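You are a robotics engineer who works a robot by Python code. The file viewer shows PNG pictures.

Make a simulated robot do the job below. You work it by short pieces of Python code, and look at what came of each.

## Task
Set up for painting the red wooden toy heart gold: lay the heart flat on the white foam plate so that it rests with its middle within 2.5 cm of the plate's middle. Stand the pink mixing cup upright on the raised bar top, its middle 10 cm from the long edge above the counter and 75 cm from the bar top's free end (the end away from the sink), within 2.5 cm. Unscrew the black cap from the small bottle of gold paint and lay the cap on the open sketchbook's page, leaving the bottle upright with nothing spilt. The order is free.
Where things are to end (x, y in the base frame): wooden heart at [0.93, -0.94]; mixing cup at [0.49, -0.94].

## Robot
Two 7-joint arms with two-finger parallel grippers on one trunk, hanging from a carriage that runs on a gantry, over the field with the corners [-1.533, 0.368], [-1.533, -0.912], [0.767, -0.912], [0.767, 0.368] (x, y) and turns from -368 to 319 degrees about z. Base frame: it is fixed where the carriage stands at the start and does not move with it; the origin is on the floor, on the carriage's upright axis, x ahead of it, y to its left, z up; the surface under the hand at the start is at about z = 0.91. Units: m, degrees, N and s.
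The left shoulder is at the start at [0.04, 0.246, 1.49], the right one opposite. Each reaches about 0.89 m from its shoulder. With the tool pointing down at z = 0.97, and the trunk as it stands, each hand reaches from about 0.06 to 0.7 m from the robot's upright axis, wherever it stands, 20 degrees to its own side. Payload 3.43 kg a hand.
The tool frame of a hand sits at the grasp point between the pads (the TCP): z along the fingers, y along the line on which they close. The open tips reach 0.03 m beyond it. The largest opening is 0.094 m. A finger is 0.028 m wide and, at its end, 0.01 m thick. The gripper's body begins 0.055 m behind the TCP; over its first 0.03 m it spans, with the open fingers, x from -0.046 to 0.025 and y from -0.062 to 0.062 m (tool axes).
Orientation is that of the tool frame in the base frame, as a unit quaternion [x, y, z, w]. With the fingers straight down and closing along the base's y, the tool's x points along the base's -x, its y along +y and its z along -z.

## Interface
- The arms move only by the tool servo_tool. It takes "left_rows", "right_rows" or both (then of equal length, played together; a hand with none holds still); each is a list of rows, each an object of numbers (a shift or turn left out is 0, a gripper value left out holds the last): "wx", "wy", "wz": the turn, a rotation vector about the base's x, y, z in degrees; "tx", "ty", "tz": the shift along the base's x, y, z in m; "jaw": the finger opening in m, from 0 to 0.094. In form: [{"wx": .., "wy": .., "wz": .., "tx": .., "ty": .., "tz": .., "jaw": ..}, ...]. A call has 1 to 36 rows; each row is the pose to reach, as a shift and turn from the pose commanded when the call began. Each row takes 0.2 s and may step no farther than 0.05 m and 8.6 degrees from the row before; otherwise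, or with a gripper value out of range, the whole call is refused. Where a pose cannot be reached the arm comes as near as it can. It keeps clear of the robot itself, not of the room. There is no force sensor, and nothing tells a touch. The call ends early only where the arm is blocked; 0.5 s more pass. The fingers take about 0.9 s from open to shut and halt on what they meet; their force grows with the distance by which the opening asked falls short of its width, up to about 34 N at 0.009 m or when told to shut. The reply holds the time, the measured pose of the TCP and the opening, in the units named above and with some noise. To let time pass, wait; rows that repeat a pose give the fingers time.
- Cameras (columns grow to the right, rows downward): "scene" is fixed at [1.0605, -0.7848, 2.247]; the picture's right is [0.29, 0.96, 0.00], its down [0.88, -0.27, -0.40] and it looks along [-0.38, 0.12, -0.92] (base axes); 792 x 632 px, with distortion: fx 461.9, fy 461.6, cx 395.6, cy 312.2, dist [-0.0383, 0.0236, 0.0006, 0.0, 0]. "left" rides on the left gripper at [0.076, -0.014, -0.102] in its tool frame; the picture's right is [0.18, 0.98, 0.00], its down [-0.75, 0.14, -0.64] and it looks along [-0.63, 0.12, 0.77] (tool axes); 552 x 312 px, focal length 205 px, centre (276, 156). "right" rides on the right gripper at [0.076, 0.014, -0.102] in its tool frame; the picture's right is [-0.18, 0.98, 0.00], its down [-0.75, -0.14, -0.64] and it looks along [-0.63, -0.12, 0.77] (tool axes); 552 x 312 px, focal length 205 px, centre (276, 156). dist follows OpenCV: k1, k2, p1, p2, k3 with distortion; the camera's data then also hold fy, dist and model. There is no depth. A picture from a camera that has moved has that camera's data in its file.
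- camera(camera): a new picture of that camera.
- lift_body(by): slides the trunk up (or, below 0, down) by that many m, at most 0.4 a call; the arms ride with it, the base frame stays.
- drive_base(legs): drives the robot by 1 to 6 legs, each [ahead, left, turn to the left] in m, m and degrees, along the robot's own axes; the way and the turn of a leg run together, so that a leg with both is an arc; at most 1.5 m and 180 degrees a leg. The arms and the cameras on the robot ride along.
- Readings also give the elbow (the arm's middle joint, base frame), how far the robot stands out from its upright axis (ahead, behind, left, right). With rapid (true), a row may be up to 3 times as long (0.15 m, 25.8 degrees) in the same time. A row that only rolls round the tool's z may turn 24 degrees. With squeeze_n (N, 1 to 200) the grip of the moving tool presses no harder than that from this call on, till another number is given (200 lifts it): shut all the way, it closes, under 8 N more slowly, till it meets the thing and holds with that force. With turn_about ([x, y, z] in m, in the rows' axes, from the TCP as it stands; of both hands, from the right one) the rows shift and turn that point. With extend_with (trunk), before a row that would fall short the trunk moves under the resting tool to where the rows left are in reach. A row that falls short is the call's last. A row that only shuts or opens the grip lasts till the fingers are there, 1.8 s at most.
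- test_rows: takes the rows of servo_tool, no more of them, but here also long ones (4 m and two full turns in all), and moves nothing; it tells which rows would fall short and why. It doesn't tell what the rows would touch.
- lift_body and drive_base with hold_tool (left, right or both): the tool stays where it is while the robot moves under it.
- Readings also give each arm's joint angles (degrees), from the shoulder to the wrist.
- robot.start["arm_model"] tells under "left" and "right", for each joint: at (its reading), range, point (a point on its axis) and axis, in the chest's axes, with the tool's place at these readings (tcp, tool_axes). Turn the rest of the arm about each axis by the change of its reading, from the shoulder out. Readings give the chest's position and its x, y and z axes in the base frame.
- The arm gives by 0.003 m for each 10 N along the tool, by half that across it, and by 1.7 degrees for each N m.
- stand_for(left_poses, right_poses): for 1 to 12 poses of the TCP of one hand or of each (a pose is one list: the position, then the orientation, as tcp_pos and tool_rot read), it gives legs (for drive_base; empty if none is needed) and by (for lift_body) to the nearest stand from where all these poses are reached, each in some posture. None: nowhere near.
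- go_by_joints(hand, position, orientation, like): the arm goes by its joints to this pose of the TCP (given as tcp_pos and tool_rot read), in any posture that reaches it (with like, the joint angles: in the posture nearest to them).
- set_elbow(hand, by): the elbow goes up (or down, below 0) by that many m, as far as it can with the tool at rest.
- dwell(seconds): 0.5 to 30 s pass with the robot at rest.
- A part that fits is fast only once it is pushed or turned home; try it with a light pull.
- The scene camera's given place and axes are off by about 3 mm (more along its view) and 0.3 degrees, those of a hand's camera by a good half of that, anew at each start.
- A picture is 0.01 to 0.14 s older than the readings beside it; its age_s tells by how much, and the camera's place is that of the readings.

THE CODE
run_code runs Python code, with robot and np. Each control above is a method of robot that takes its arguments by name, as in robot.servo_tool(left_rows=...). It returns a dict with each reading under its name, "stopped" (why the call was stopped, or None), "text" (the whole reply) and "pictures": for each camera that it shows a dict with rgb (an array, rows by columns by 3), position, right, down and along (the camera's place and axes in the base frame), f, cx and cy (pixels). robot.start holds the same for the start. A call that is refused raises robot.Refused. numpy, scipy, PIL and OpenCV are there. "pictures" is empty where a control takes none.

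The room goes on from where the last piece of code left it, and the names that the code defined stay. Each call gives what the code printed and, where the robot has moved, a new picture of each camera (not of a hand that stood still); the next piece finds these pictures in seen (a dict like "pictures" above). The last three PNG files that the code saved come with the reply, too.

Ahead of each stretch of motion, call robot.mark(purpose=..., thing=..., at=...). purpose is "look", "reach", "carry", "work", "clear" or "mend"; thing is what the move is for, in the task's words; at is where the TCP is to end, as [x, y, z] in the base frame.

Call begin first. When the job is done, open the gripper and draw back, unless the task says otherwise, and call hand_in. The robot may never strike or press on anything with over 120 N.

Request:
begin()

```text
The code runs in /workdir/runs/start0.
time_s: 0.0
left_tcp_pos: [0.4642, -0.0005, 0.999]
left_tool_rot: [-0.001, 1.0, 0.0, -0.001]
left_opening: 0.0941
left_joint angles: [14.5, -9.2, -25.1, 80.1, -15.4, -97.4, 41.8]
left_elbow: [0.1538, 0.1797, 1.1775]
right_tcp_pos: [0.4, -0.4376, 1.4627]
right_tool_rot: [0.0, 1.0, 0.001, 0.002]
right_opening: 0.0942
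right_joint angles: [-6.5, 137.3, 12.2, 107.1, -74.6, 45.0, 121.8]
right_elbow: [0.0972, -0.4702, 1.7402]
trunk travel left (down, up): [-0.723, 0.058]
robot x, y, heading: [-0.0012, 0.0001, -0.1]
stands out: [0.518, 0.094, 0.312, 0.552]
chest position: [0.0001, 0.0011, 1.4894]
chest axes: [[1.0, 0.0, 0.0], [0.0, 1.0, 0.0], [0.0, 0.0, 1.0]]
at 0 s; pictures: scene, right, left
```

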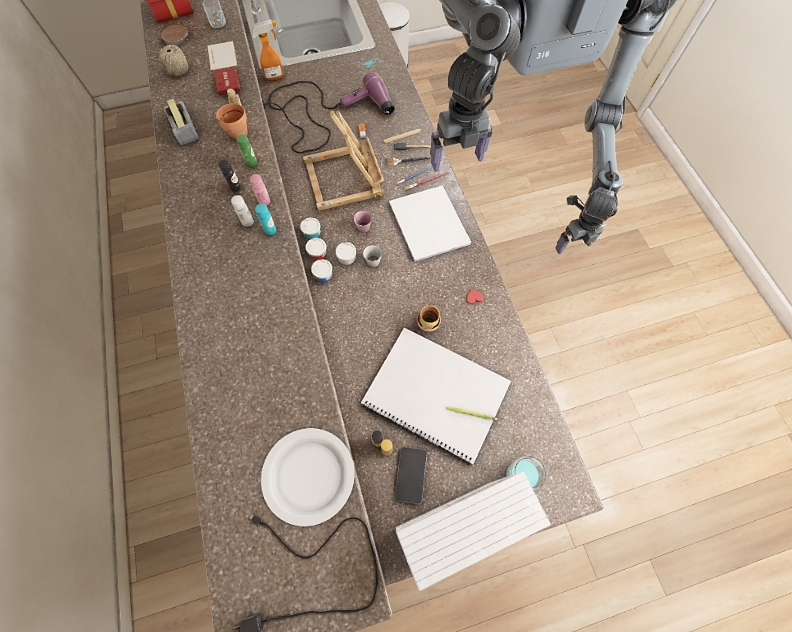

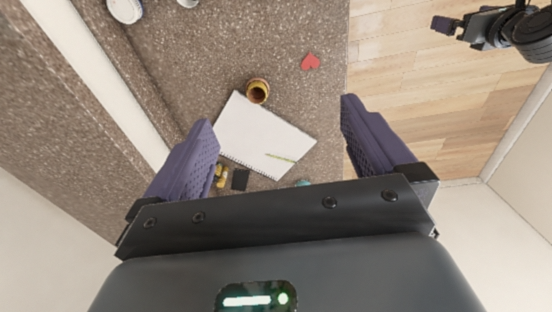

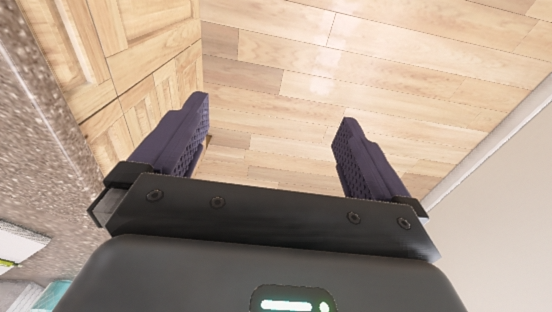

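```python
import numpy as np, cv2
from PIL import Image
s=robot.start
print({k:v for k,v in s.items() if k not in('pictures','text')})
for k,p in s['pictures'].items():
    print(k,{a:b for a,b in p.items() if a!='rgb'})
P0=s['pictures']
def crop(rgb,box,sc,name,grid=None):
    x0,y0,x1,y1=box
    im=cv2.resize(rgb[y0:y1,x0:x1],None,fx=sc,fy=sc,interpolation=cv2.INTER_CUBIC)
    if grid:
        im=im.copy()
        for x in range((x0+grid-1)//grid*grid,x1,grid):
            X=int((x-x0+.5)*sc); cv2.line(im,(X,0),(X,8),(0,255,0),1); cv2.putText(im,str(x),(X-12,20),0,.4,(0,255,0),1)
        for y in range((y0+grid-1)//grid*grid,y1,grid):
            Y=int((y-y0+.5)*sc); cv2.line(im,(0,Y),(8,Y),(0,255,0),1); cv2.putText(im,str(y),(10,Y+4),0,.4,(0,255,0),1)
    Image.fromarray(im).save(name)
crop(P0['scene']['rgb'],(340,390,460,510),8,'a.png',10)
crop(P0['scene']['rgb'],(290,180,510,340),5,'b.png',10)
crop(P0['right']['rgb'],(160,0,360,210),5,'c.png',10)
```

```text
{'stopped': None, 'time_s': 0.0, 'left_tcp_pos': [0.4642, -0.0005, 0.999], 'left_tool_rot': [-0.001, 1.0, 0.0, -0.001], 'left_opening': 0.0941, 'left_joint angles': [14.5, -9.2, -25.1, 80.1, -15.4, -97.4, 41.8], 'left_elbow': [0.1538, 0.1797, 1.1775], 'right_tcp_pos': [0.4, -0.4376, 1.4627], 'right_tool_rot': [0.0, 1.0, 0.001, 0.002], 'right_opening': 0.0942, 'right_joint angles': [-6.5, 137.3, 12.2, 107.1, -74.6, 45.0, 121.8], 'right_elbow': [0.0972, -0.4702, 1.7402], 'trunk travel left (down, up)': [-0.723, 0.058], 'robot x, y, heading': [-0.0012, 0.0001, -0.1], 'stands out': [0.518, 0.094, 0.312, 0.552], 'chest position': [0.0001, 0.0011, 1.4894], 'chest axes': [[1.0, 0.0, 0.0], [0.0, 1.0, 0.0], [0.0, 0.0, 1.0]], 'arm_model': {'left': {'at': [14.53, -9.22, -25.08, 80.11, -15.35, -97.42, 41.79], 'range': [[-66.0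, 170.0], [-23.0, 147.0], [-147.0, 147.0], [2.0, 144.0], [-84.0, 84.0], [-115.0, 115.0], [-172.0, 172.0]], 'point': [[0.04, 0.1732, 0.0], [0.04, 0.2462, 0.0], [0.0652, 0.2299, -0.0971], [0.1508, 0.1788, -0.3145], [0.4055, 0.0517, -0.3103], [0.4633, 0.0, -0.3002], [0.4633, 0.0, -0.3552]], 'axis': [[0.0, -1.0, 0.0], [0.968, 0.0, 0.2508], [-0.2476, 0.1603, 0.9555], [-0.4468, -0.894, 0.0342], [-0.0963, 0.086, 0.9916], [-0.6663, -0.7457, 0.0], [0.0, 0.0, 1.0]], 'slides': [False, False, False, False, False, False, False], 'tcp': [0.4633, 0.0, -0.4902], 'tool_axes': [[-1.0, -0.0001, 0.0], [-0.0001, 1.0, 0.0], [0.0, 0.0, -1.0]]}, 'right': {'at': [-6.51, 137.34, 12.2, 107.14, -74.59, 45.03, 121.79], 'range': [[-66.0, 170.0], [-23.0, 147.0], [-147.0, 147.0], [2.0, 144.0], [-84.0, 84.0], [-115.0, 115.0], [-172.0, 172.0]], 'point': [[0.04, -0.1732, 0.0], [0.04, -0.2462, 0.0], [0.0485, -0.3151, 0.0743], [0.0991, -0.4709, 0.2485], [0.3708, -0.3912, 0.2182], [0.4, -0.4381, 0.163], [0.4002, -0.438, 0.108]], 'axis': [[0.0, -1.0, 0.0], [-0.9936, 0.0, 0.1133], [0.0833, -0.6777, 0.7306], [-0.1349, 0.7188, 0.6821], [0.3706, -0.6018, 0.7075], [0.8501, 0.5267, 0.0027], [0.0023, 0.0014, -1.0]], 'slides': [False, False, False, False, False, False, False], 'tcp': [0.4005, -0.4378, -0.027], 'tool_axes': [[-1.0, 0.0001, -0.0023], [0.0001, 1.0, 0.0014], [0.0023, 0.0014, -1.0]]}}}
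scene {'position': array([ 1.0605, -0.7848,  2.247 ]), 'right': array([0.291 , 0.9567, 0.    ]), 'down': array([ 0.8761, -0.2664, -0.4018]), 'along': array([-0.3845,  0.1169, -0.9157]), 'f': 461.9, 'cx': 395.6, 'cy': 312.2, 'fy': 461.6, 'dist': array([-0.0383,  0.0236,  0.0006,  0.    ,  0.    ]), 'model': 'radial', 'age_s': 0.031}
right {'position': array([ 0.3228, -0.4232,  1.5661]), 'right': array([0.1842, 0.9829, 0.0029]), 'down': array([ 0.7511, -0.1426,  0.6446]), 'along': array([ 0.6339, -0.1165, -0.7646]), 'f': 204.9, 'cx': 276.0, 'cy': 156.0, 'age_s': 0.054}
left {'position': array([ 0.3879, -0.0146,  1.1024]), 'right': array([-1.854e-01,  9.827e-01, -8.000e-04]), 'down': array([0.7533, 0.1426, 0.642 ]), 'along': array([ 0.631 ,  0.1185, -0.7667]), 'f': 204.9, 'cx': 276.0, 'cy': 156.0, 'age_s': 0.037}
at 0 s; pictures: a.png, b.png, c.png
```

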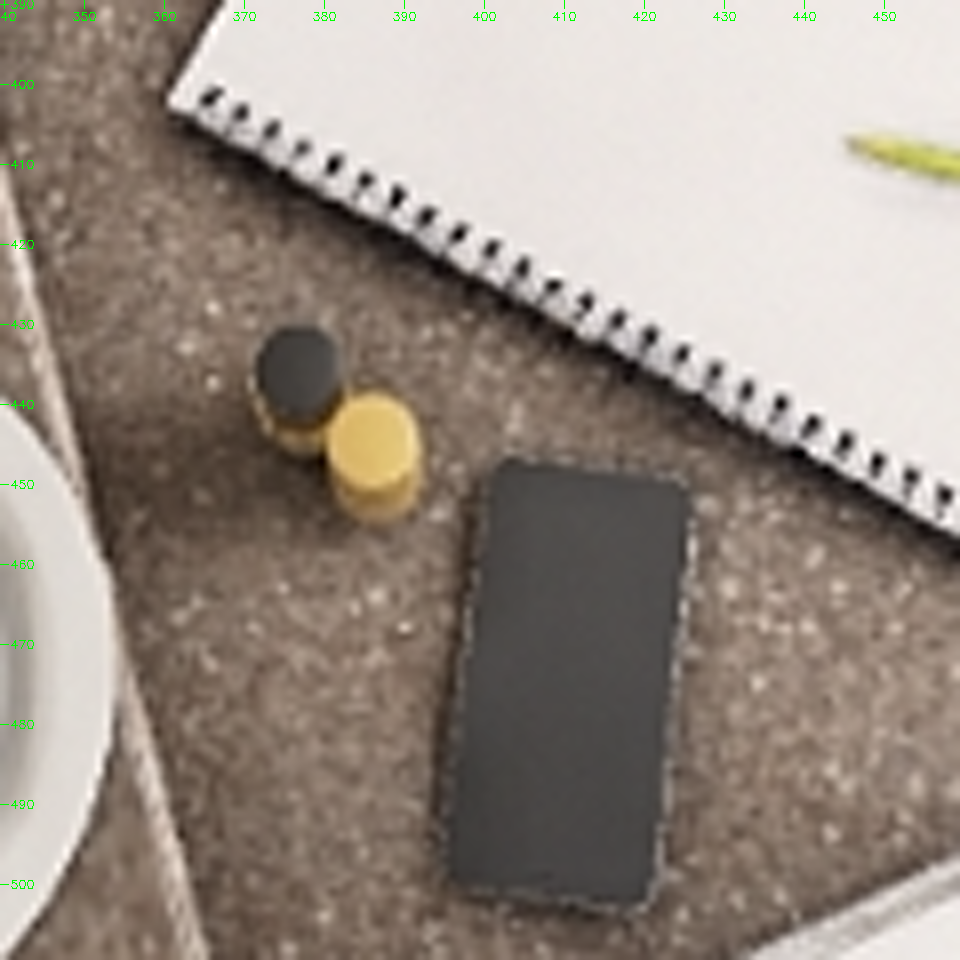

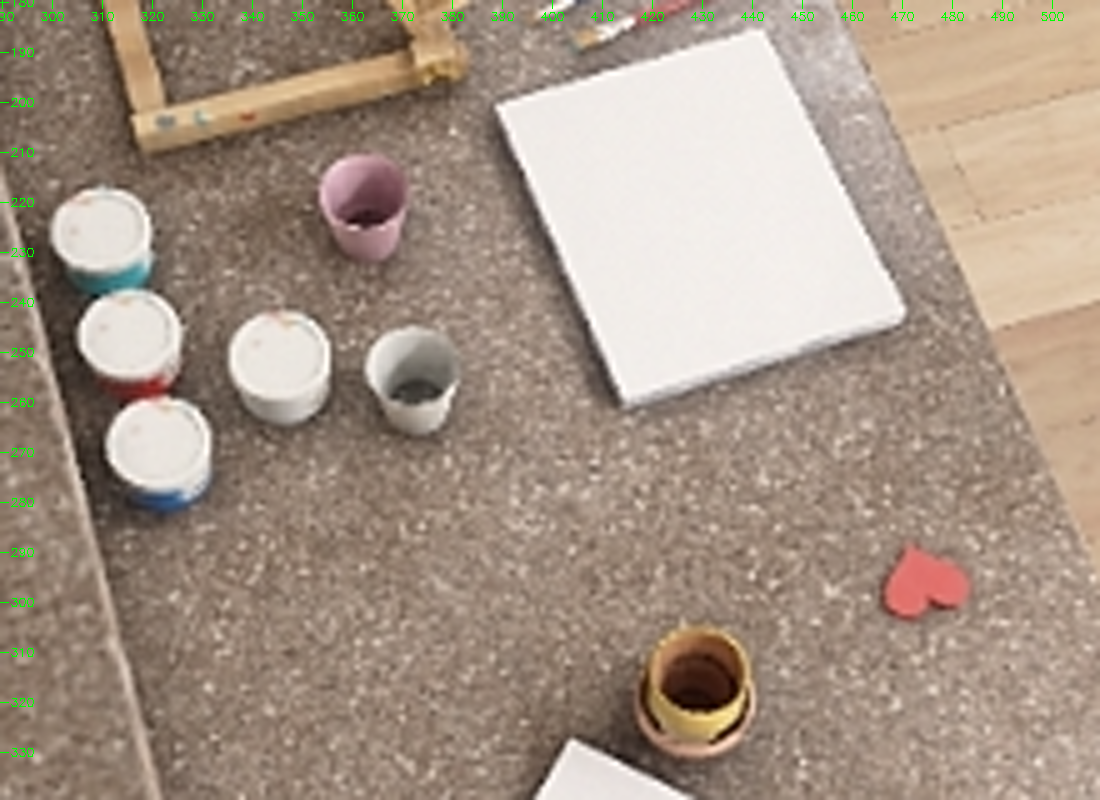

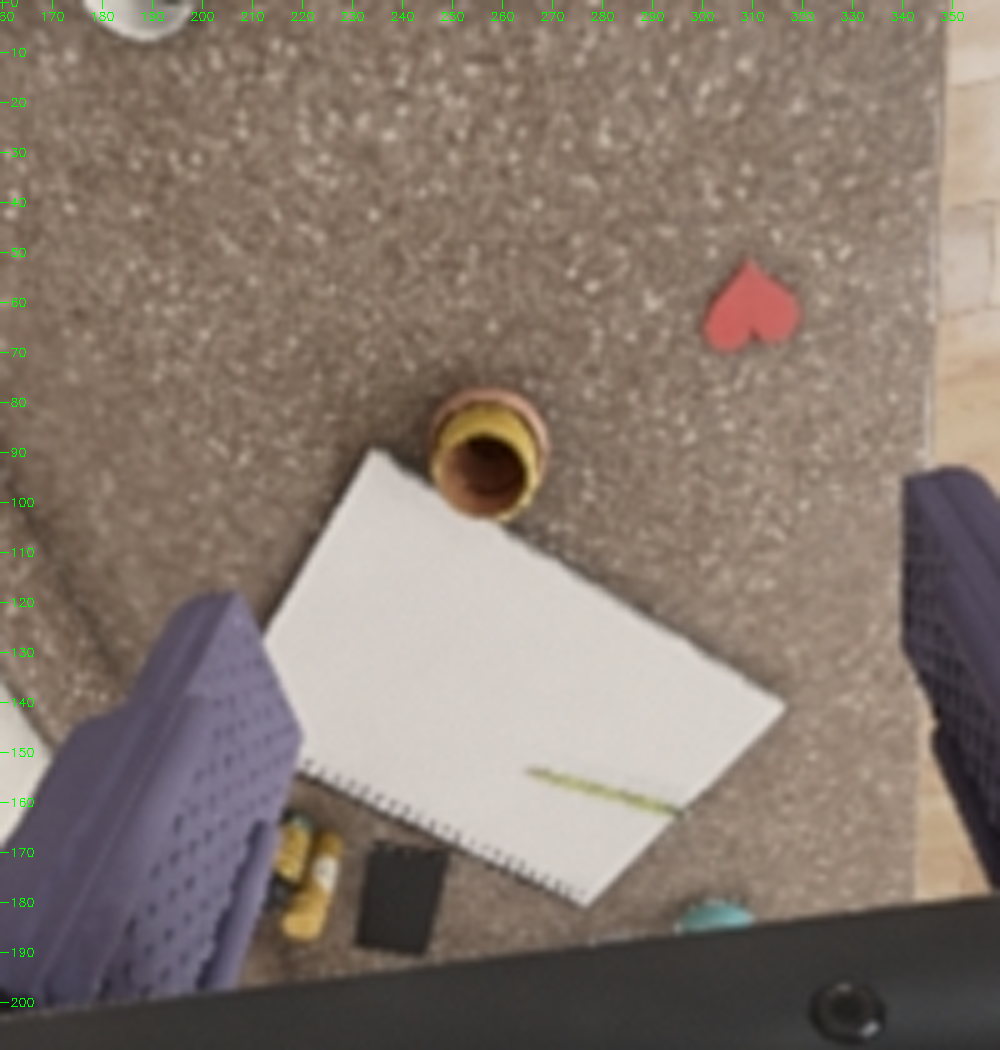

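```python
from scipy.spatial.transform import Rotation as R
def ray(p,u,v):
    fy=p.get('fy',p['f'])
    if 'dist' in p:
        K=np.array([[p['f'],0,p['cx']],[0,fy,p['cy']],[0,0,1.]])
        x,y=cv2.undistortPoints(np.array([[[u,v]]],float),K,np.array(p['dist'],float))[0,0]
    else: x,y=(u-p['cx'])/p['f'],(v-p['cy'])/fy
    d=x*np.array(p['right'])+y*np.array(p['down'])+np.array(p['along'])
    return np.array(p['position'],float),d/np.linalg.norm(d)
def onz(p,u,v,z):
    o,d=ray(p,u,v); return o+d*(z-o[2])/d[2]
def proj(p,X):
    X=np.atleast_2d(X)-p['position']
    c=np.stack([X@p['right'],X@p['down'],X@p['along']],1)
    K=np.array([[p['f'],0,p['cx']],[0,p.get('fy',p['f']),p['cy']],[0,0,1.]])
    return cv2.projectPoints(c,np.zeros(3),np.zeros(3),K,np.array(p.get('dist',np.zeros(5)),float))[0][:,0]
def tri(*obs):
    A=np.zeros((3,3));b=np.zeros(3);rs=[]
    for p,u,v in obs:
        o,d=ray(p,u,v);M=np.eye(3)-np.outer(d,d);A+=M;b+=M@o;rs.append((o,M))
    X=np.linalg.solve(A,b)
    return X.round(4),[round(float(np.linalg.norm(M@(X-o))),4) for o,M in rs]
def avg(cam,n=6):
    ps=[robot.camera(camera=cam)['pictures'][cam] for _ in range(n)]
    p=dict(ps[-1]);p['rgb']=np.mean([q['rgb'] for q in ps],0).round().astype(np.uint8)
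    for k in('position','right','down','along'): p[k]=np.mean([q[k] for q in ps],0)
    return p
S0=avg('scene');R0=avg('right');L0=avg('left',2)
print('heart tip',tri((S0,472,288.5),(R0,309.7,51.5)))
print('heart notch',tri((S0,475.5,299.5),(R0,310,66)))
print('book c1',tri((S0,403.7,327.4),(R0,234.3,89.3)))
print('book c2',tri((S0,511,382),(R0,316.6,140.8)))
print('book c3',tri((S0,472,463),(R0,276.6,180.6)))
print('gold cap',tri((S0,386,444.6),(R0,219.8,184.5)))
print('pot top',tri((S0,429,313.5),(R0,256,95)))
for n,(u,v) in dict(heart=(474.5,296.5),cupbase=(363.5,226),greybase=(373,261),goldbase=(386.3,449),blkbase=(378,441),edge1=(458,183),edge2=(603,510),phone=(410,475)).items(): print(n,onz(S0,u,v,.91).round(3))
for z in (1.0,1.05,1.07,1.1): print(z,'plate',onz(S0,307.5,477,z).round(3),'edge',onz(S0,340,410,z).round(3),onz(S0,290,196,z).round(3),'corner',onz(S0,390,618,z).round(3))
crop(S0['rgb'],(200,380,620,632),3,'a.png',20)
crop(R0['rgb'],(0,0,280,260),4,'b.png',20)
crop(R0['rgb'],(200,150,260,200),16,'c.png',5)
```

```text
heart tip (array([ 0.4912, -0.3529,  0.9108]), [0.0004, 0.0004])
heart notch (array([ 0.5317, -0.3558,  0.9112]), [0.0009, 0.0009])
book c1 (array([ 0.5578, -0.6047,  0.9137]), [0.0009, 0.0009])
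book c2 (array([ 0.8165, -0.3524,  0.9136]), [0.0006, 0.0006])
book c3 (array([ 0.9992, -0.5461,  0.9243]), [0.0008, 0.0008])
gold cap (array([ 0.8936, -0.7602,  1.0053]), [0.0001, 0.0001])
pot top (array([ 0.5624, -0.528 ,  0.9809]), [0.0009, 0.0009])
heart [ 0.52  -0.356  0.91 ]
cupbase [ 0.156 -0.626  0.91 ]
greybase [ 0.299 -0.632  0.91 ]
goldbase [ 0.893 -0.761  0.91 ]
blkbase [ 0.865 -0.777  0.91 ]
edge1 [ 0.076 -0.249  0.91 ]
edge2 [ 1.216 -0.25   0.91 ]
phone [ 0.978 -0.718  0.91 ]
1.0 plate [ 0.912 -0.976  1.   ] edge [ 0.769 -0.853  1.   ] [ 0.03  -0.839  1.   ] corner [ 1.27  -0.862  1.   ]
1.05 plate [ 0.918 -0.968  1.05 ] edge [ 0.781 -0.851  1.05 ] [ 0.071 -0.837  1.05 ] corner [ 1.261 -0.859  1.05 ]
1.07 plate [ 0.921 -0.965  1.07 ] edge [ 0.786 -0.85   1.07 ] [ 0.088 -0.836  1.07 ] corner [ 1.258 -0.858  1.07 ]
1.1 plate [ 0.924 -0.96   1.1  ] edge [ 0.793 -0.848  1.1  ] [ 0.112 -0.835  1.1  ] corner [ 1.253 -0.856  1.1  ]
at 0 s; pictures: a.png, b.png, c.png
```

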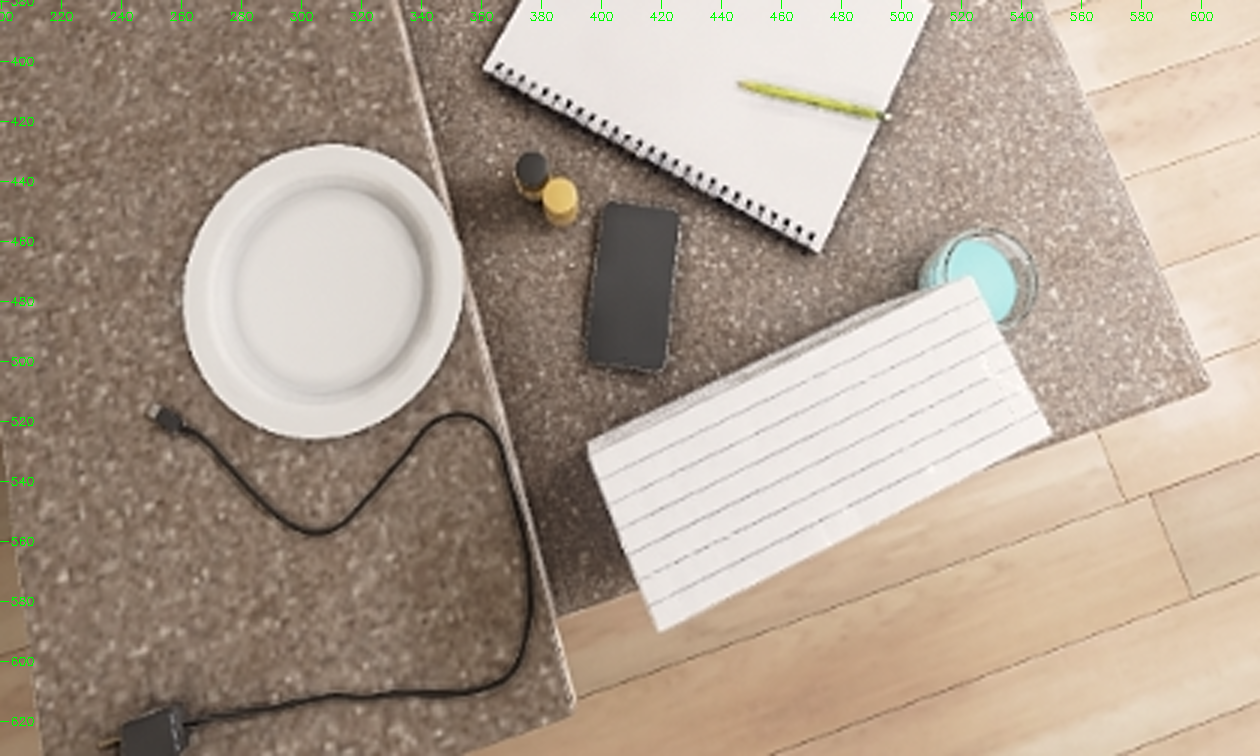

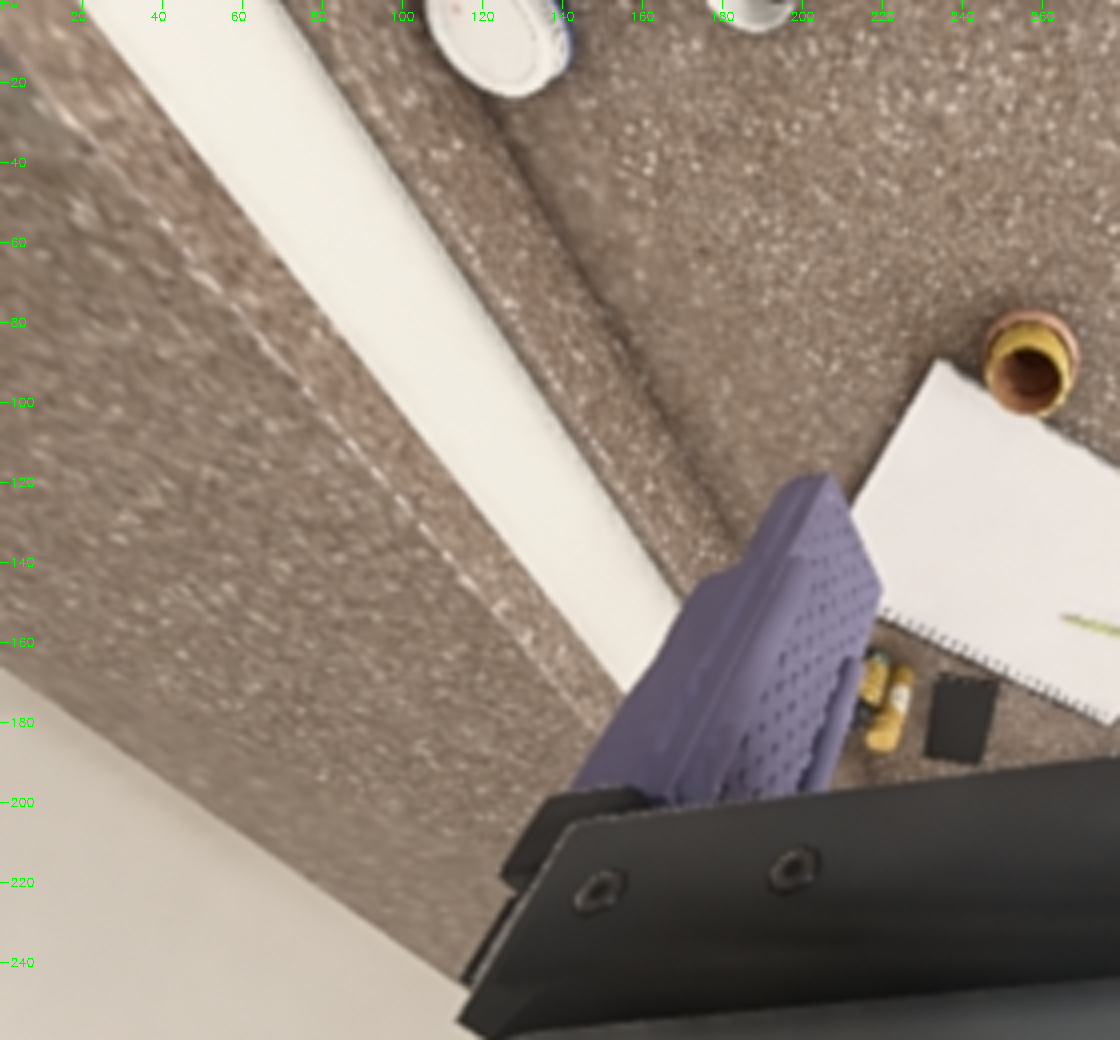

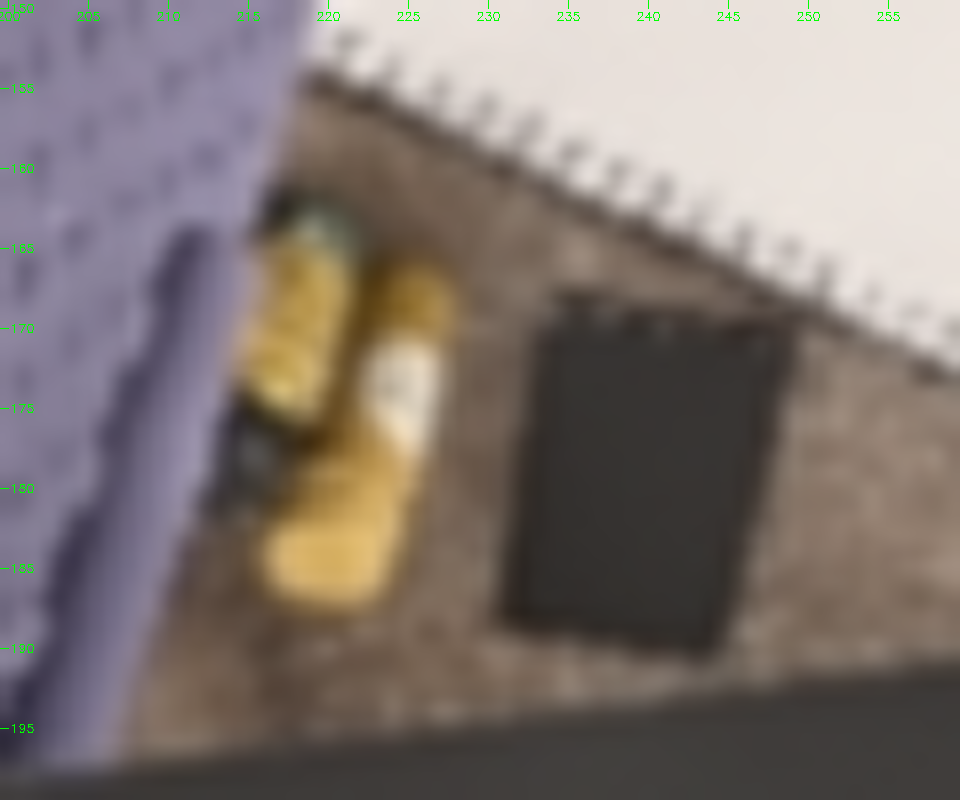

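```python
for z in (1.1,1.15,1.18,1.2,1.22,1.25):
    print(z,'plate',onz(S0,307.5,477,z).round(3),'edge',onz(S0,340,410,z).round(3),onz(S0,307,274,z).round(3),'corner',onz(S0,391,616,z).round(3),'R',onz(R0,42,57,z).round(3),onz(R0,92,116,z).round(3),onz(R0,130,160,z).round(3))
print('splash foot',onz(R0,130,39,.91),onz(R0,180,131,.91))
print('black cap',tri((S0,376.7,435.3),(R0,214.5,180)))
for z in(.98,.99,1.0):print(onz(S0,376.7,435.3,z))
print('bases',onz(R0,219,164.5,.91),onz(R0,225,168.5,.91))
for z in (.95,1.0,1.05,1.1,1.15,1.2):print(z,[onz(S0,u,v,z).round(3) for u,v in((395.5,528),(524,472),(550,525),(420,590))])
for z in (.95,.96,.97,.98):print(z,onz(S0,362,217.6,z).round(4),np.linalg.norm(onz(S0,353,217.6,z)-onz(S0,371,217.6,z)))
crop(S0['rgb'],(340,198,390,240),20,'a.png',5)
crop(L0['rgb'],(0,180,140,312),7,'b.png',20)
crop(S0['rgb'],(130,0,470,260),3,'c.png',20)
```

```text
1.1 plate [ 0.924 -0.96   1.1  ] edge [ 0.793 -0.848  1.1  ] [ 0.394 -0.843  1.1  ] corner [ 1.25  -0.853  1.1  ] R [ 0.349 -0.928  1.1  ] [ 0.491 -0.93   1.1  ] [ 0.643 -0.93   1.1  ]
1.15 plate [ 0.93  -0.953  1.15 ] edge [ 0.804 -0.845  1.15 ] [ 0.423 -0.841  1.15 ] corner [ 1.242 -0.85   1.15 ] R [ 0.346 -0.874  1.15 ] [ 0.473 -0.876  1.15 ] [ 0.608 -0.875  1.15 ]
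1.18 plate [ 0.934 -0.948  1.18 ] edge [ 0.811 -0.843  1.18 ] [ 0.44  -0.839  1.18 ] corner [ 1.237 -0.848  1.18 ] R [ 0.344 -0.842  1.18 ] [ 0.462 -0.843  1.18 ] [ 0.588 -0.843  1.18 ]
1.2 plate [ 0.936 -0.945  1.2  ] edge [ 0.816 -0.842  1.2  ] [ 0.452 -0.838  1.2  ] corner [ 1.234 -0.847  1.2  ] R [ 0.343 -0.82   1.2  ] [ 0.455 -0.821  1.2  ] [ 0.574 -0.821  1.2  ]
1.22 plate [ 0.938 -0.942  1.22 ] edge [ 0.821 -0.841  1.22 ] [ 0.463 -0.837  1.22 ] corner [ 1.23  -0.846  1.22 ] R [ 0.342 -0.798  1.22 ] [ 0.448 -0.8    1.22 ] [ 0.56  -0.799  1.22 ]
1.25 plate [ 0.942 -0.937  1.25 ] edge [ 0.828 -0.84   1.25 ] [ 0.481 -0.835  1.25 ] corner [ 1.225 -0.844  1.25 ] R [ 0.341 -0.766  1.25 ] [ 0.437 -0.767  1.25 ] [ 0.54  -0.767  1.25 ]
splash foot [ 0.36544983 -0.84842271  0.91      ] [ 0.6769918  -0.85791189  0.91      ]
black cap (array([ 0.8647, -0.7746,  1.004 ]), [0.0027, 0.0027])
[ 0.85952706 -0.77679773  0.98      ]
[ 0.86111327 -0.77686089  0.99      ]
[ 0.86269948 -0.77692405  1.        ]
bases [ 0.86800581 -0.77479669  0.91      ] [ 0.89564521 -0.75743703  0.91      ]
0.95 [array([ 1.093, -0.795,  0.95 ]), array([ 1.063, -0.426,  0.95 ]), array([ 1.203, -0.413,  0.95 ]), array([ 1.243, -0.778,  0.95 ])]
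1.0 [array([ 1.092, -0.795,  1.   ]), array([ 1.063, -0.44 ,  1.   ]), array([ 1.198, -0.428,  1.   ]), array([ 1.236, -0.778,  1.   ])]
1.05 [array([ 1.09 , -0.794,  1.05 ]), array([ 1.063, -0.454,  1.05 ]), array([ 1.192, -0.442,  1.05 ]), array([ 1.229, -0.779,  1.05 ])]
1.1 [array([ 1.089, -0.794,  1.1  ]), array([ 1.063, -0.468,  1.1  ]), array([ 1.187, -0.456,  1.1  ]), array([ 1.222, -0.779,  1.1  ])]
1.15 [array([ 1.088, -0.793,  1.15 ]), array([ 1.063, -0.482,  1.15 ]), array([ 1.181, -0.471,  1.15 ]), array([ 1.215, -0.779,  1.15 ])]
1.2 [array([ 1.087, -0.793,  1.2  ]), array([ 1.062, -0.495,  1.2  ]), array([ 1.176, -0.485,  1.2  ]), array([ 1.208, -0.779,  1.2  ])]
0.95 [ 0.1488 -0.6262  0.95  ] 0.06081129669879309
0.96 [ 0.1559 -0.6274  0.96  ] 0.06034243550604987
0.97 [ 0.1629 -0.6287  0.97  ] 0.059873574313306685
0.98 [ 0.1699 -0.6299  0.98  ] 0.05940471312056347
at 0 s; pictures: a.png, b.png, c.png
```

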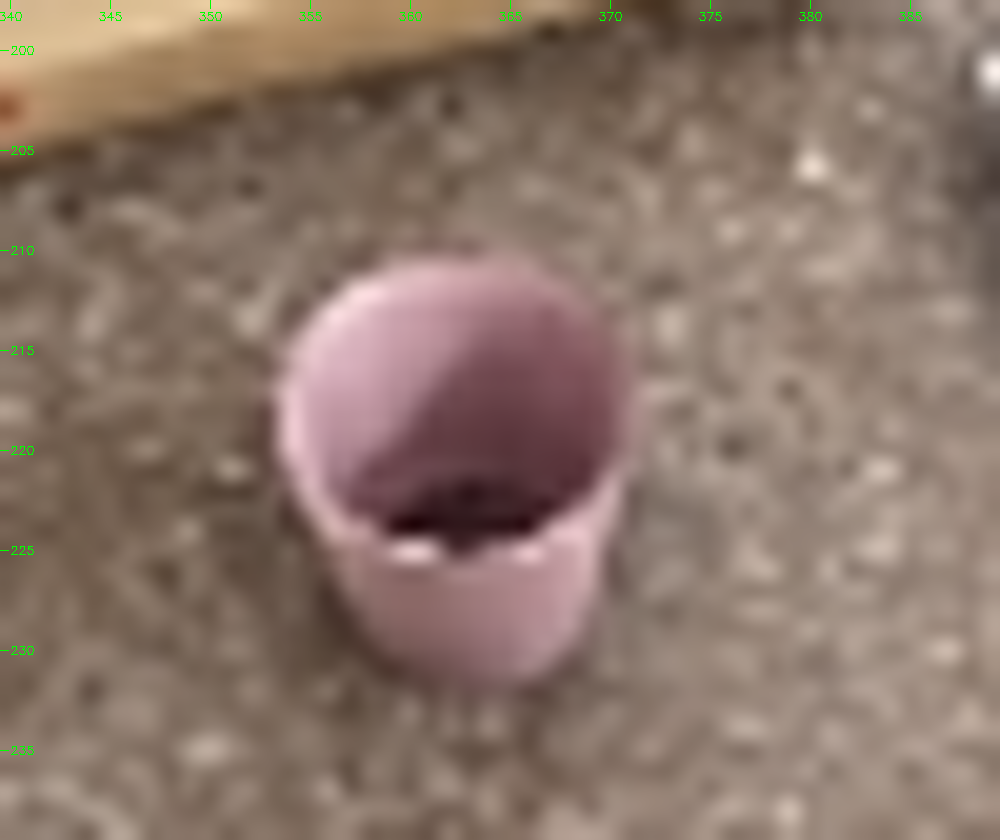

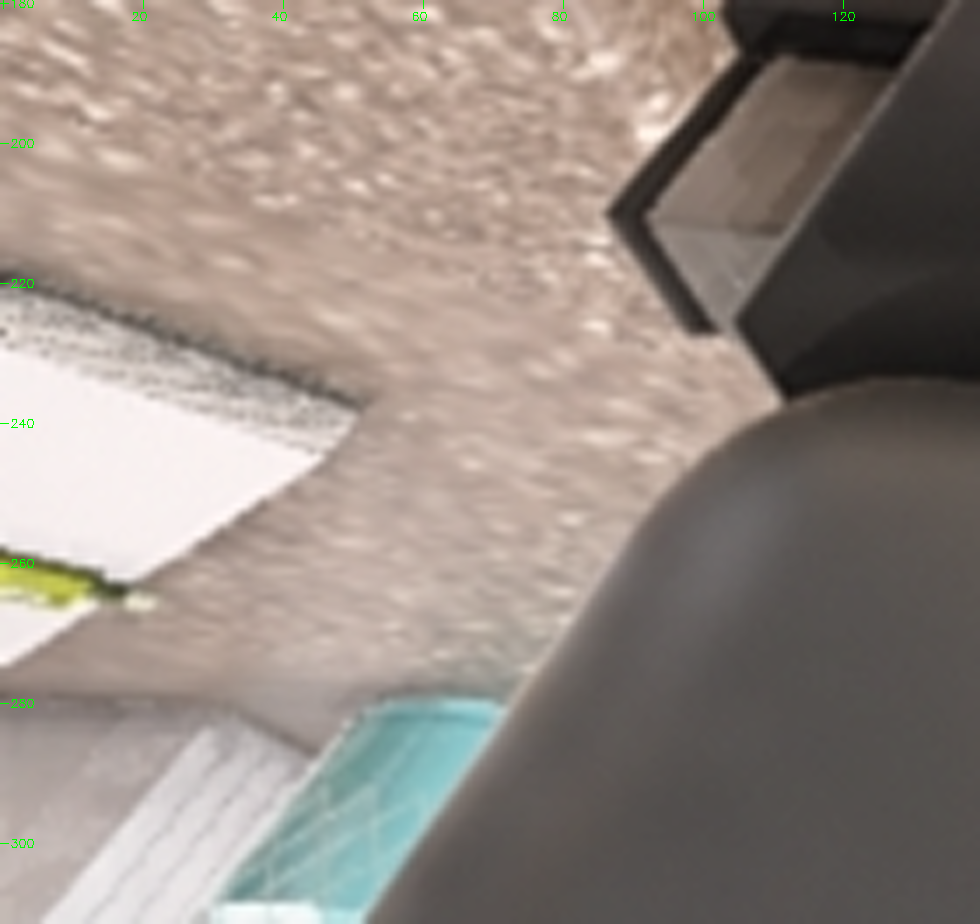

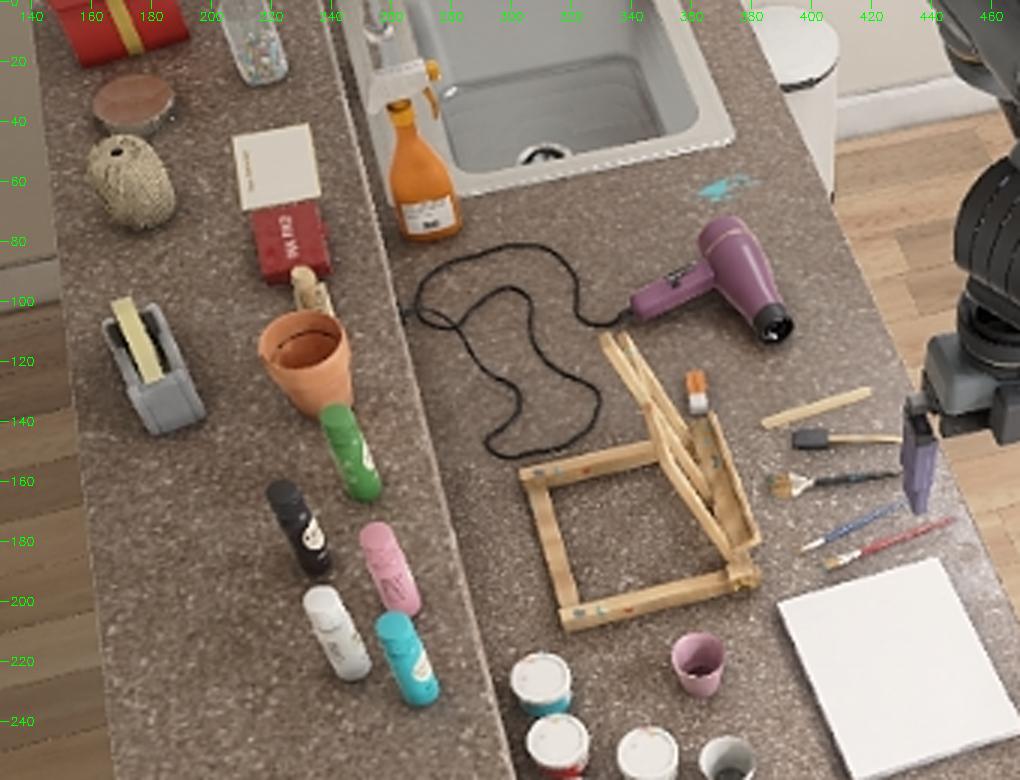

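```python
def ony(p,u,v,y):
    o,d=ray(p,u,v); return o+d*(y-o[1])/d[1]
def onx(p,u,v,x):
    o,d=ray(p,u,v); return o+d*(x-o[0])/d[0]
print('trunk bottom',onx(S0,570,70,.1),onx(S0,570,70,.13))
print('splash top',ony(R0,136,100,-.853),'wall foot?',ony(R0,133,100,-.873),'bar under edge',ony(R0,106,110,-.843))
print('easel',[onz(S0,u,v,.925).round(3) for u,v in((317,209),(383,194),(303,157),(366,141))],onx(S0,334,112,-.06))
print('book',[onz(S0,u,v,.924).round(3) for u,v in((403.7,327.4),(511,382),(472,463),(360.5,402.5))], tri((S0,511,382),(R0,316.6,140.8),(L0,46.5,244.5)))
print('bar bottles',[onz(S0,u,v,1.181).round(3) for u,v in((270,231),(247,222))])
def redmask(p,box):
    x0,y0,x1,y1=box;sc=8
    im=cv2.resize(p['rgb'][y0:y1,x0:x1],None,fx=sc,fy=sc,interpolation=cv2.INTER_CUBIC).astype(float)
    r=im[...,0]-im[...,1]; m=(r>(np.percentile(r,97)+np.median(r))/2).astype(np.uint8)
    c=max(cv2.findContours(m,cv2.RETR_EXTERNAL,cv2.CHAIN_APPROX_NONE)[0],key=len)[:,0]
    return (c+.5)/sc-.5+[x0,y0]
def heartfit(p,box,z):
    c=redmask(p,box);W=np.array([onz(p,u,v,z)[:2] for u,v in c])
    M=cv2.moments((W*1000).astype(np.float32));cen=np.array([M['m10'],M['m01']])/M['m00']/1000
    print('centroid',cen.round(4),'bbox',W.min(0).round(4),W.max(0).round(4))
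    for a in range(70,125,5):
        d=np.array([np.cos(np.radians(a)),np.sin(np.radians(a))]);t=W@d
        A,B=W[t>t.max()-.0006].mean(0),W[t<t.min()+.0006].mean(0)
        print(a,round(t.max()-t.min(),4),((A+B)/2).round(4),round(np.degrees(np.arctan2(*(A-B)[::-1])),1))
    return W
heartfit(S0,(458,282,492,310),.914);heartfit(R0,(294,45,326,76),.914)
crop(S0['rgb'],(410,60,520,180),8,'a.png',10)
crop(S0['rgb'],(540,160,640,265),8,'b.png',10)
crop(R0['rgb'],(420,0,552,80),8,'c.png',10)
```

```text
trunk bottom [0.1        0.02673184 1.33458158] [0.13       0.00138467 1.36307981]
splash top [ 0.49651213 -0.853       1.02519277] wall foot? [ 0.49958005 -0.873       1.01066744] bar under edge [ 0.46854626 -0.843       1.14082067]
easel [array([ 0.051, -0.763,  0.925]), array([ 0.056, -0.526,  0.925]), array([-0.193, -0.761,  0.925]), array([-0.2  , -0.518,  0.925])] [-0.06       -0.63921468  1.21886917]
book [array([ 0.561, -0.607,  0.924]), array([ 0.818, -0.356,  0.924]), array([ 0.999, -0.547,  0.924]), array([ 0.748, -0.796,  0.924])] (array([ 0.8159, -0.3537,  0.92  ]), [0.0021, 0.0034, 0.0026])
bar bottles [array([ 0.28 , -0.907,  1.181]), array([ 0.231, -0.963,  1.181])]
centroid [ 0.5213 -0.3571] bbox [ 0.4943 -0.3847] [ 0.5412 -0.3295]
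70 0.0526 [ 0.5257 -0.3569] 79.2
75 0.0534 [ 0.5263 -0.3571] 83.8
80 0.054 [ 0.5264 -0.357 ] 87.1
85 0.0548 [ 0.5266 -0.3571] 90.0
90 0.0552 [ 0.5269 -0.3571] 92.4
95 0.0552 [ 0.5267 -0.3571] 95.0
100 0.0549 [ 0.5268 -0.3572] 96.8
105 0.0545 [ 0.5265 -0.3572] 99.0
110 0.0538 [ 0.5261 -0.3573] 101.5
115 0.0531 [ 0.5257 -0.3575] 105.6
120 0.0524 [ 0.5257 -0.3575] 109.3
centroid [ 0.5193 -0.3553] bbox [ 0.493 -0.383] [ 0.5388 -0.3272]
70 0.0542 [ 0.5236 -0.3548] 78.8
75 0.0549 [ 0.5244 -0.3551] 81.7
80 0.0554 [ 0.5247 -0.3551] 84.5
85 0.0556 [ 0.5242 -0.355 ] 87.2
90 0.0558 [ 0.5247 -0.3551] 89.2
95 0.0556 [ 0.5249 -0.3551] 92.1
100 0.0552 [ 0.525  -0.3551] 94.7
105 0.0547 [ 0.5248 -0.3552] 96.9
110 0.0539 [ 0.5244 -0.3553] 99.9
115 0.053 [ 0.5237 -0.3557] 103.1
120 0.052 [ 0.5234 -0.3559] 106.4
at 0 s; pictures: a.png, b.png, c.png
```

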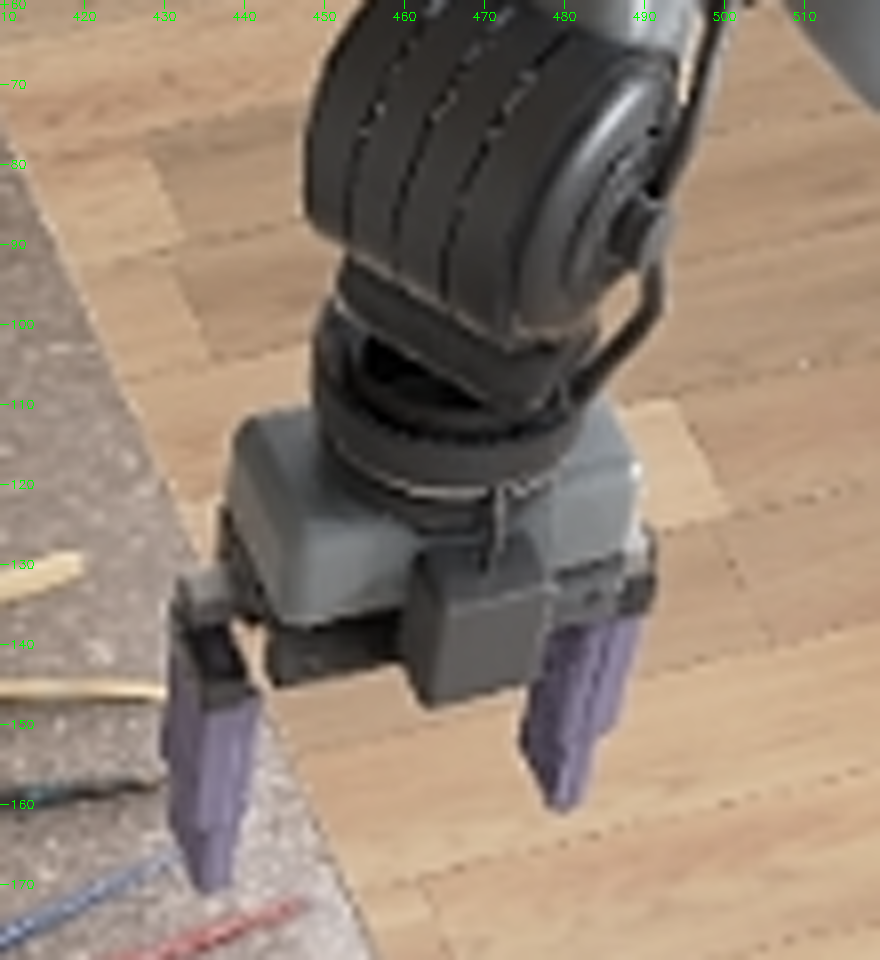

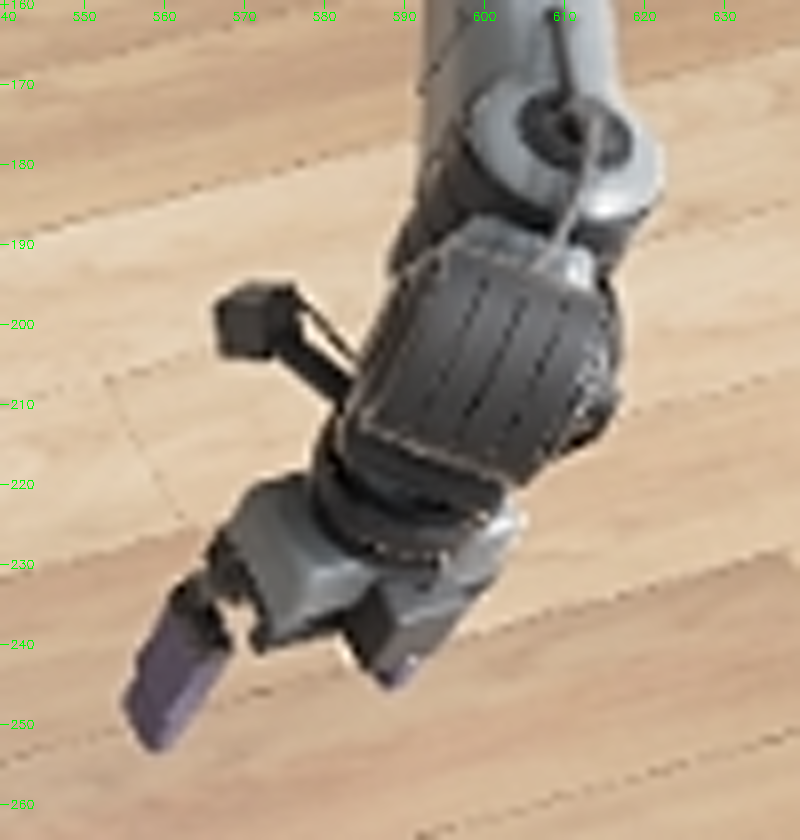

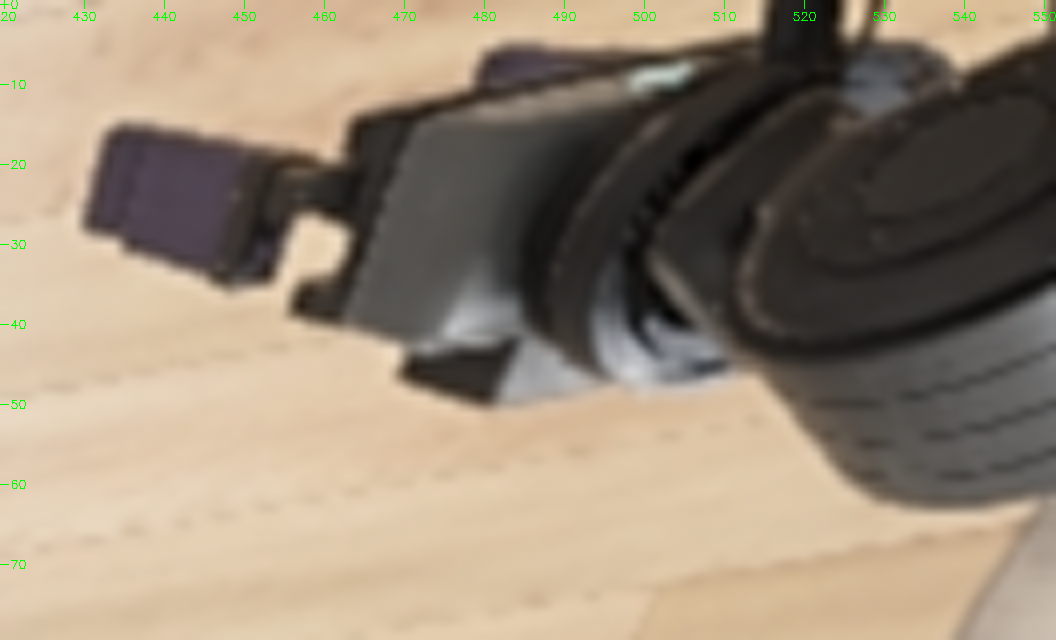

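```python
from scipy.optimize import least_squares
AM=robot.start['arm_model']
def fk(h,q):
    m=AM[h];Rr=np.eye(3);t=np.zeros(3);pts=[]
    for i in range(7):
        p=np.array(m['point'][i]);a=np.array(m['axis'][i]);a=a/np.linalg.norm(a)
        pts.append(Rr@p+t)
        Q=R.from_rotvec(a*np.radians(q[i]-m['at'][i])).as_matrix()
        t=t+Rr@(p-Q@p);Rr=Rr@Q
    return Rr@np.array(m['tcp'])+t,Rr@np.array(m['tool_axes']).T,np.array(pts)
def Rz(a):return R.from_euler('z',a,degrees=True)
def down(ax):  # tool down, camera side (tool x) at azimuth ax
    return Rz(ax-180)*R.from_quat([0,1,0,0])
def side(az,p): # fingers toward azimuth az, pitched down p, camera up
    z=np.array([np.cos(np.radians(p)),0,-np.sin(np.radians(p))]);x=np.array([np.sin(np.radians(p)),0,np.cos(np.radians(p))])
    return Rz(az)*R.from_matrix(np.stack([x,np.cross(z,x),z],1))
def ik(h,st,pos,rot,q0=None,w=.002):
    bx,by,hd,cz=st;B=Rz(hd);c=np.array([bx,by,cz])
    pl=B.inv().apply(np.array(pos)-c);Rl=(B.inv()*rot).as_matrix()
    rg=np.array(AM[h]['range']);q0=np.array(q0 if q0 is not None else [20,25,0,80,0,-70 if h=='left' else 70,0],float)
    q0=np.clip(q0,rg[:,0]+1,rg[:,1]-1)
    def f(q):
        p,M,_=fk(h,q);return np.r_[(p-pl)*10,R.from_matrix(M@Rl.T).as_rotvec(),w*np.radians(q-q0)]
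    r=least_squares(f,q0,bounds=(rg[:,0],rg[:,1]));p,M,pts=fk(h,r.x)
    return r.x.round(0),round(float(np.linalg.norm(r.fun[:6])),3),(B.apply(pts[3])+c).round(2)
for st in [(.33,.0,-70,1.49),(.3,-.05,-60,1.49),(.3,-.1,-50,1.49)]:
    print(st)
    print(' L heart',ik('left',st,(.526,-.356,.941),down(182)))
    for a in (90,120,150):print(' R cup',a,ik('right',st,(.157,-.627,.95),down(a)))
for st in [(.62,-.36,-90,1.49),(.6,-.4,-70,1.49),(.6,-.45,-60,1.49)]:
    print(st)
    for a in (90,140,182):print(' L plate',a,ik('left',st,(.935,-.945,1.22),down(a)))
    print(' R cupdest',ik('right',st,(.49,-.942,1.22),down(100)))
    for a in (20,200):print(' L bottle',a,ik('left',st,(.865,-.776,1.01),down(a)))
    for az in (0,-20,-40):print(' R side',az,ik('right',st,(.825,-.74,.955),side(az,20),[0,40,0,80,0,0,0]))
print(robot.test_rows(right_rows=[dict(tx=.12,ty=.08,tz=-.3),dict(tx=.125,ty=.082,tz=-.52)])['text'])
```

```text
(0.33, 0.0, -70, 1.49)
 L heart (array([  5.,  -3., -36.,  85.,  48., -91.,  60.]), 0.0, array([ 0.56, -0.02,  1.16]))
 R cup 90 (array([ 20.,   5.,  14.,  68.,   3., -88.,   2.]), 0.0, array([ 0.13, -0.27,  1.18]))
 R cup 120 (array([ 42.,  34., -43.,  50., -73., -37.,  73.]), 0.0, array([ 0.02, -0.38,  1.29]))
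 R cup 150 (array([ 45.,  36., -51.,  50., -72., -32.,  47.]), 0.0, array([ 0.02, -0.39,  1.3 ]))
(0.3, -0.05, -60, 1.49)
 L heart (array([  3.,  -1., -40.,  88.,  43., -92.,  59.]), 0.0, array([ 0.53, -0.01,  1.15]))
 R cup 90 (array([  5.,   2.,  22.,  88.,   7., -93.,   1.]), 0.0, array([ 0.11, -0.27,  1.16]))
 R cup 120 (array([ 24.,  49., -37.,  77., -74., -34.,  94.]), 0.0, array([-0.04, -0.43,  1.29]))
 R cup 150 (array([ 27.,  51., -42.,  77., -73., -32.,  65.]), 0.0, array([-0.05, -0.44,  1.29]))
(0.3, -0.1, -50, 1.49)
 L heart (array([  2.,   0., -47.,  91.,  40., -92.,  59.]), 0.0, array([ 0.52, -0.01,  1.15]))
 R cup 90 (array([ -8.,  -5.,  34., 102.,   9., -93.,  -3.]), 0.0, array([ 0.13, -0.27,  1.15]))
 R cup 120 (array([ -3.,  63., -25.,  97., -66., -30., 106.]), 0.0, array([-0.08, -0.5 ,  1.32]))
 R cup 150 (array([ -0.,  65., -29.,  97., -64., -28.,  77.]), 0.0, array([-0.08, -0.5 ,  1.33]))
(0.62, -0.36, -90, 1.49)
 L plate 90 (array([  32.,    4.,    6.,   93.,   -0., -115.,   -7.]), 0.188, array([ 0.89, -0.6 ,  1.22]))
 L plate 140 (array([  32.,    4.,    6.,   93.,   -0., -115.,   43.]), 0.188, array([ 0.89, -0.6 ,  1.22]))
 L plate 182 (array([  32.,    4.,    6.,   93.,   -0., -115.,   85.]), 0.188, array([ 0.89, -0.6 ,  1.22]))
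 R cupdest (array([  33.,   -7.,  -10.,   91.,    0., -115.,    2.]), 0.178, array([ 0.42, -0.61,  1.22]))
 L bottle 20 (array([  -1.,   -6.,    9.,  105.,  -24., -103.,  -56.]), 0.0, array([ 0.84, -0.42,  1.15]))
 L bottle 200 (array([   2.,   11.,  -18.,  103.,   46., -105.,   83.]), 0.0, array([ 0.92, -0.44,  1.16]))
 R side 0 (array([  44.,    4., -104.,   59.,    0.,   21., -135.]), 0.0, array([ 0.38, -0.63,  1.24]))
 R side -20 (array([  32.,    7.,  -94.,   68.,    9.,    2., -141.]), 0.0, array([ 0.36, -0.58,  1.2 ]))
 R side -40 (array([  23.,    4.,  -93.,   68.,   27.,  -11., -145.]), 0.0, array([ 0.38, -0.53,  1.18]))
(0.6, -0.4, -70, 1.49)
 L plate 90 (array([  43.,   -8.,   -8.,   74.,   -0., -115.,   -9.]), 0.056, array([ 0.88, -0.61,  1.27]))
 L plate 140 (array([  43.,   -8.,   -8.,   74.,   -0., -115.,   41.]), 0.056, array([ 0.88, -0.61,  1.27]))
 L plate 182 (array([  43.,   -8.,   -8.,   74.,   -0., -115.,   83.]), 0.056, array([ 0.88, -0.61,  1.27]))
 R cupdest (array([  11.,    1.,    6.,  123.,   -0., -115.,    4.]), 0.343, array([ 0.41, -0.61,  1.16]))
 L bottle 20 (array([   5.,   -7.,   -7.,   95.,  -31., -103.,  -53.]), 0.0, array([ 0.82, -0.43,  1.16]))
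 L bottle 200 (array([  11.,    5.,  -32.,   94.,   43., -104.,   79.]), 0.0, array([ 0.88, -0.43,  1.16]))
 R side 0 (array([  28.,   23.,  -84.,   79.,    1.,    7., -147.]), 0.0, array([ 0.34, -0.7 ,  1.21]))
 R side -20 (array([  18.,   20.,  -81.,   82.,   19.,   -6., -150.]), 0.0, array([ 0.34, -0.65,  1.18]))
 R side -40 (array([  10.,   11.,  -79.,   78.,   40.,  -13., -156.]), 0.0, array([ 0.37, -0.6 ,  1.16]))
(0.6, -0.45, -60, 1.49)
 L plate 90 (array([  40.,  -13.,  -15.,   77.,   -0., -115.,  -10.]), 0.077, array([ 0.88, -0.61,  1.26]))
 L plate 140 (array([  40.,  -13.,  -15.,   77.,   -0., -115.,   40.]), 0.077, array([ 0.88, -0.61,  1.26]))
 L plate 182 (array([  40.,  -13.,  -15.,   77.,   -0., -115.,   82.]), 0.077, array([ 0.88, -0.61,  1.26]))
 R cupdest (array([  -5.,   -1.,   16.,  141.,   -0., -115.,    4.]), 0.379, array([ 0.41, -0.61,  1.15]))
 L bottle 20 (array([   3.,   -8.,  -14.,   96.,  -32., -103.,  -54.]), 0.0, array([ 0.81, -0.43,  1.16]))
 L bottle 200 (array([  10.,    4.,  -40.,   96.,   40., -104.,   80.]), 0.0, array([ 0.87, -0.43,  1.16]))
 R side 0 (array([  15.,   30.,  -76.,   89.,    7.,    2., -154.]), 0.0, array([ 0.33, -0.75,  1.19]))
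 R side -20 (array([   6.,   23.,  -75.,   89.,   28.,   -7., -158.]), 0.0, array([ 0.34, -0.7 ,  1.17]))
 R side -40 (array([  -1.,   12.,  -72.,   83.,   48.,  -10., -164.]), 0.0, array([ 0.37, -0.63,  1.15]))
right hand would fall short: row 2 (row 2: joint 1, 2 at its end (1 is at the shoulder); short by 0.167 m and 0.0 degrees; another posture of the arm reaches the last pose; with extend_with the robot looks for a place from which the rows are in reach)
at 0 s; pictures: scene
```

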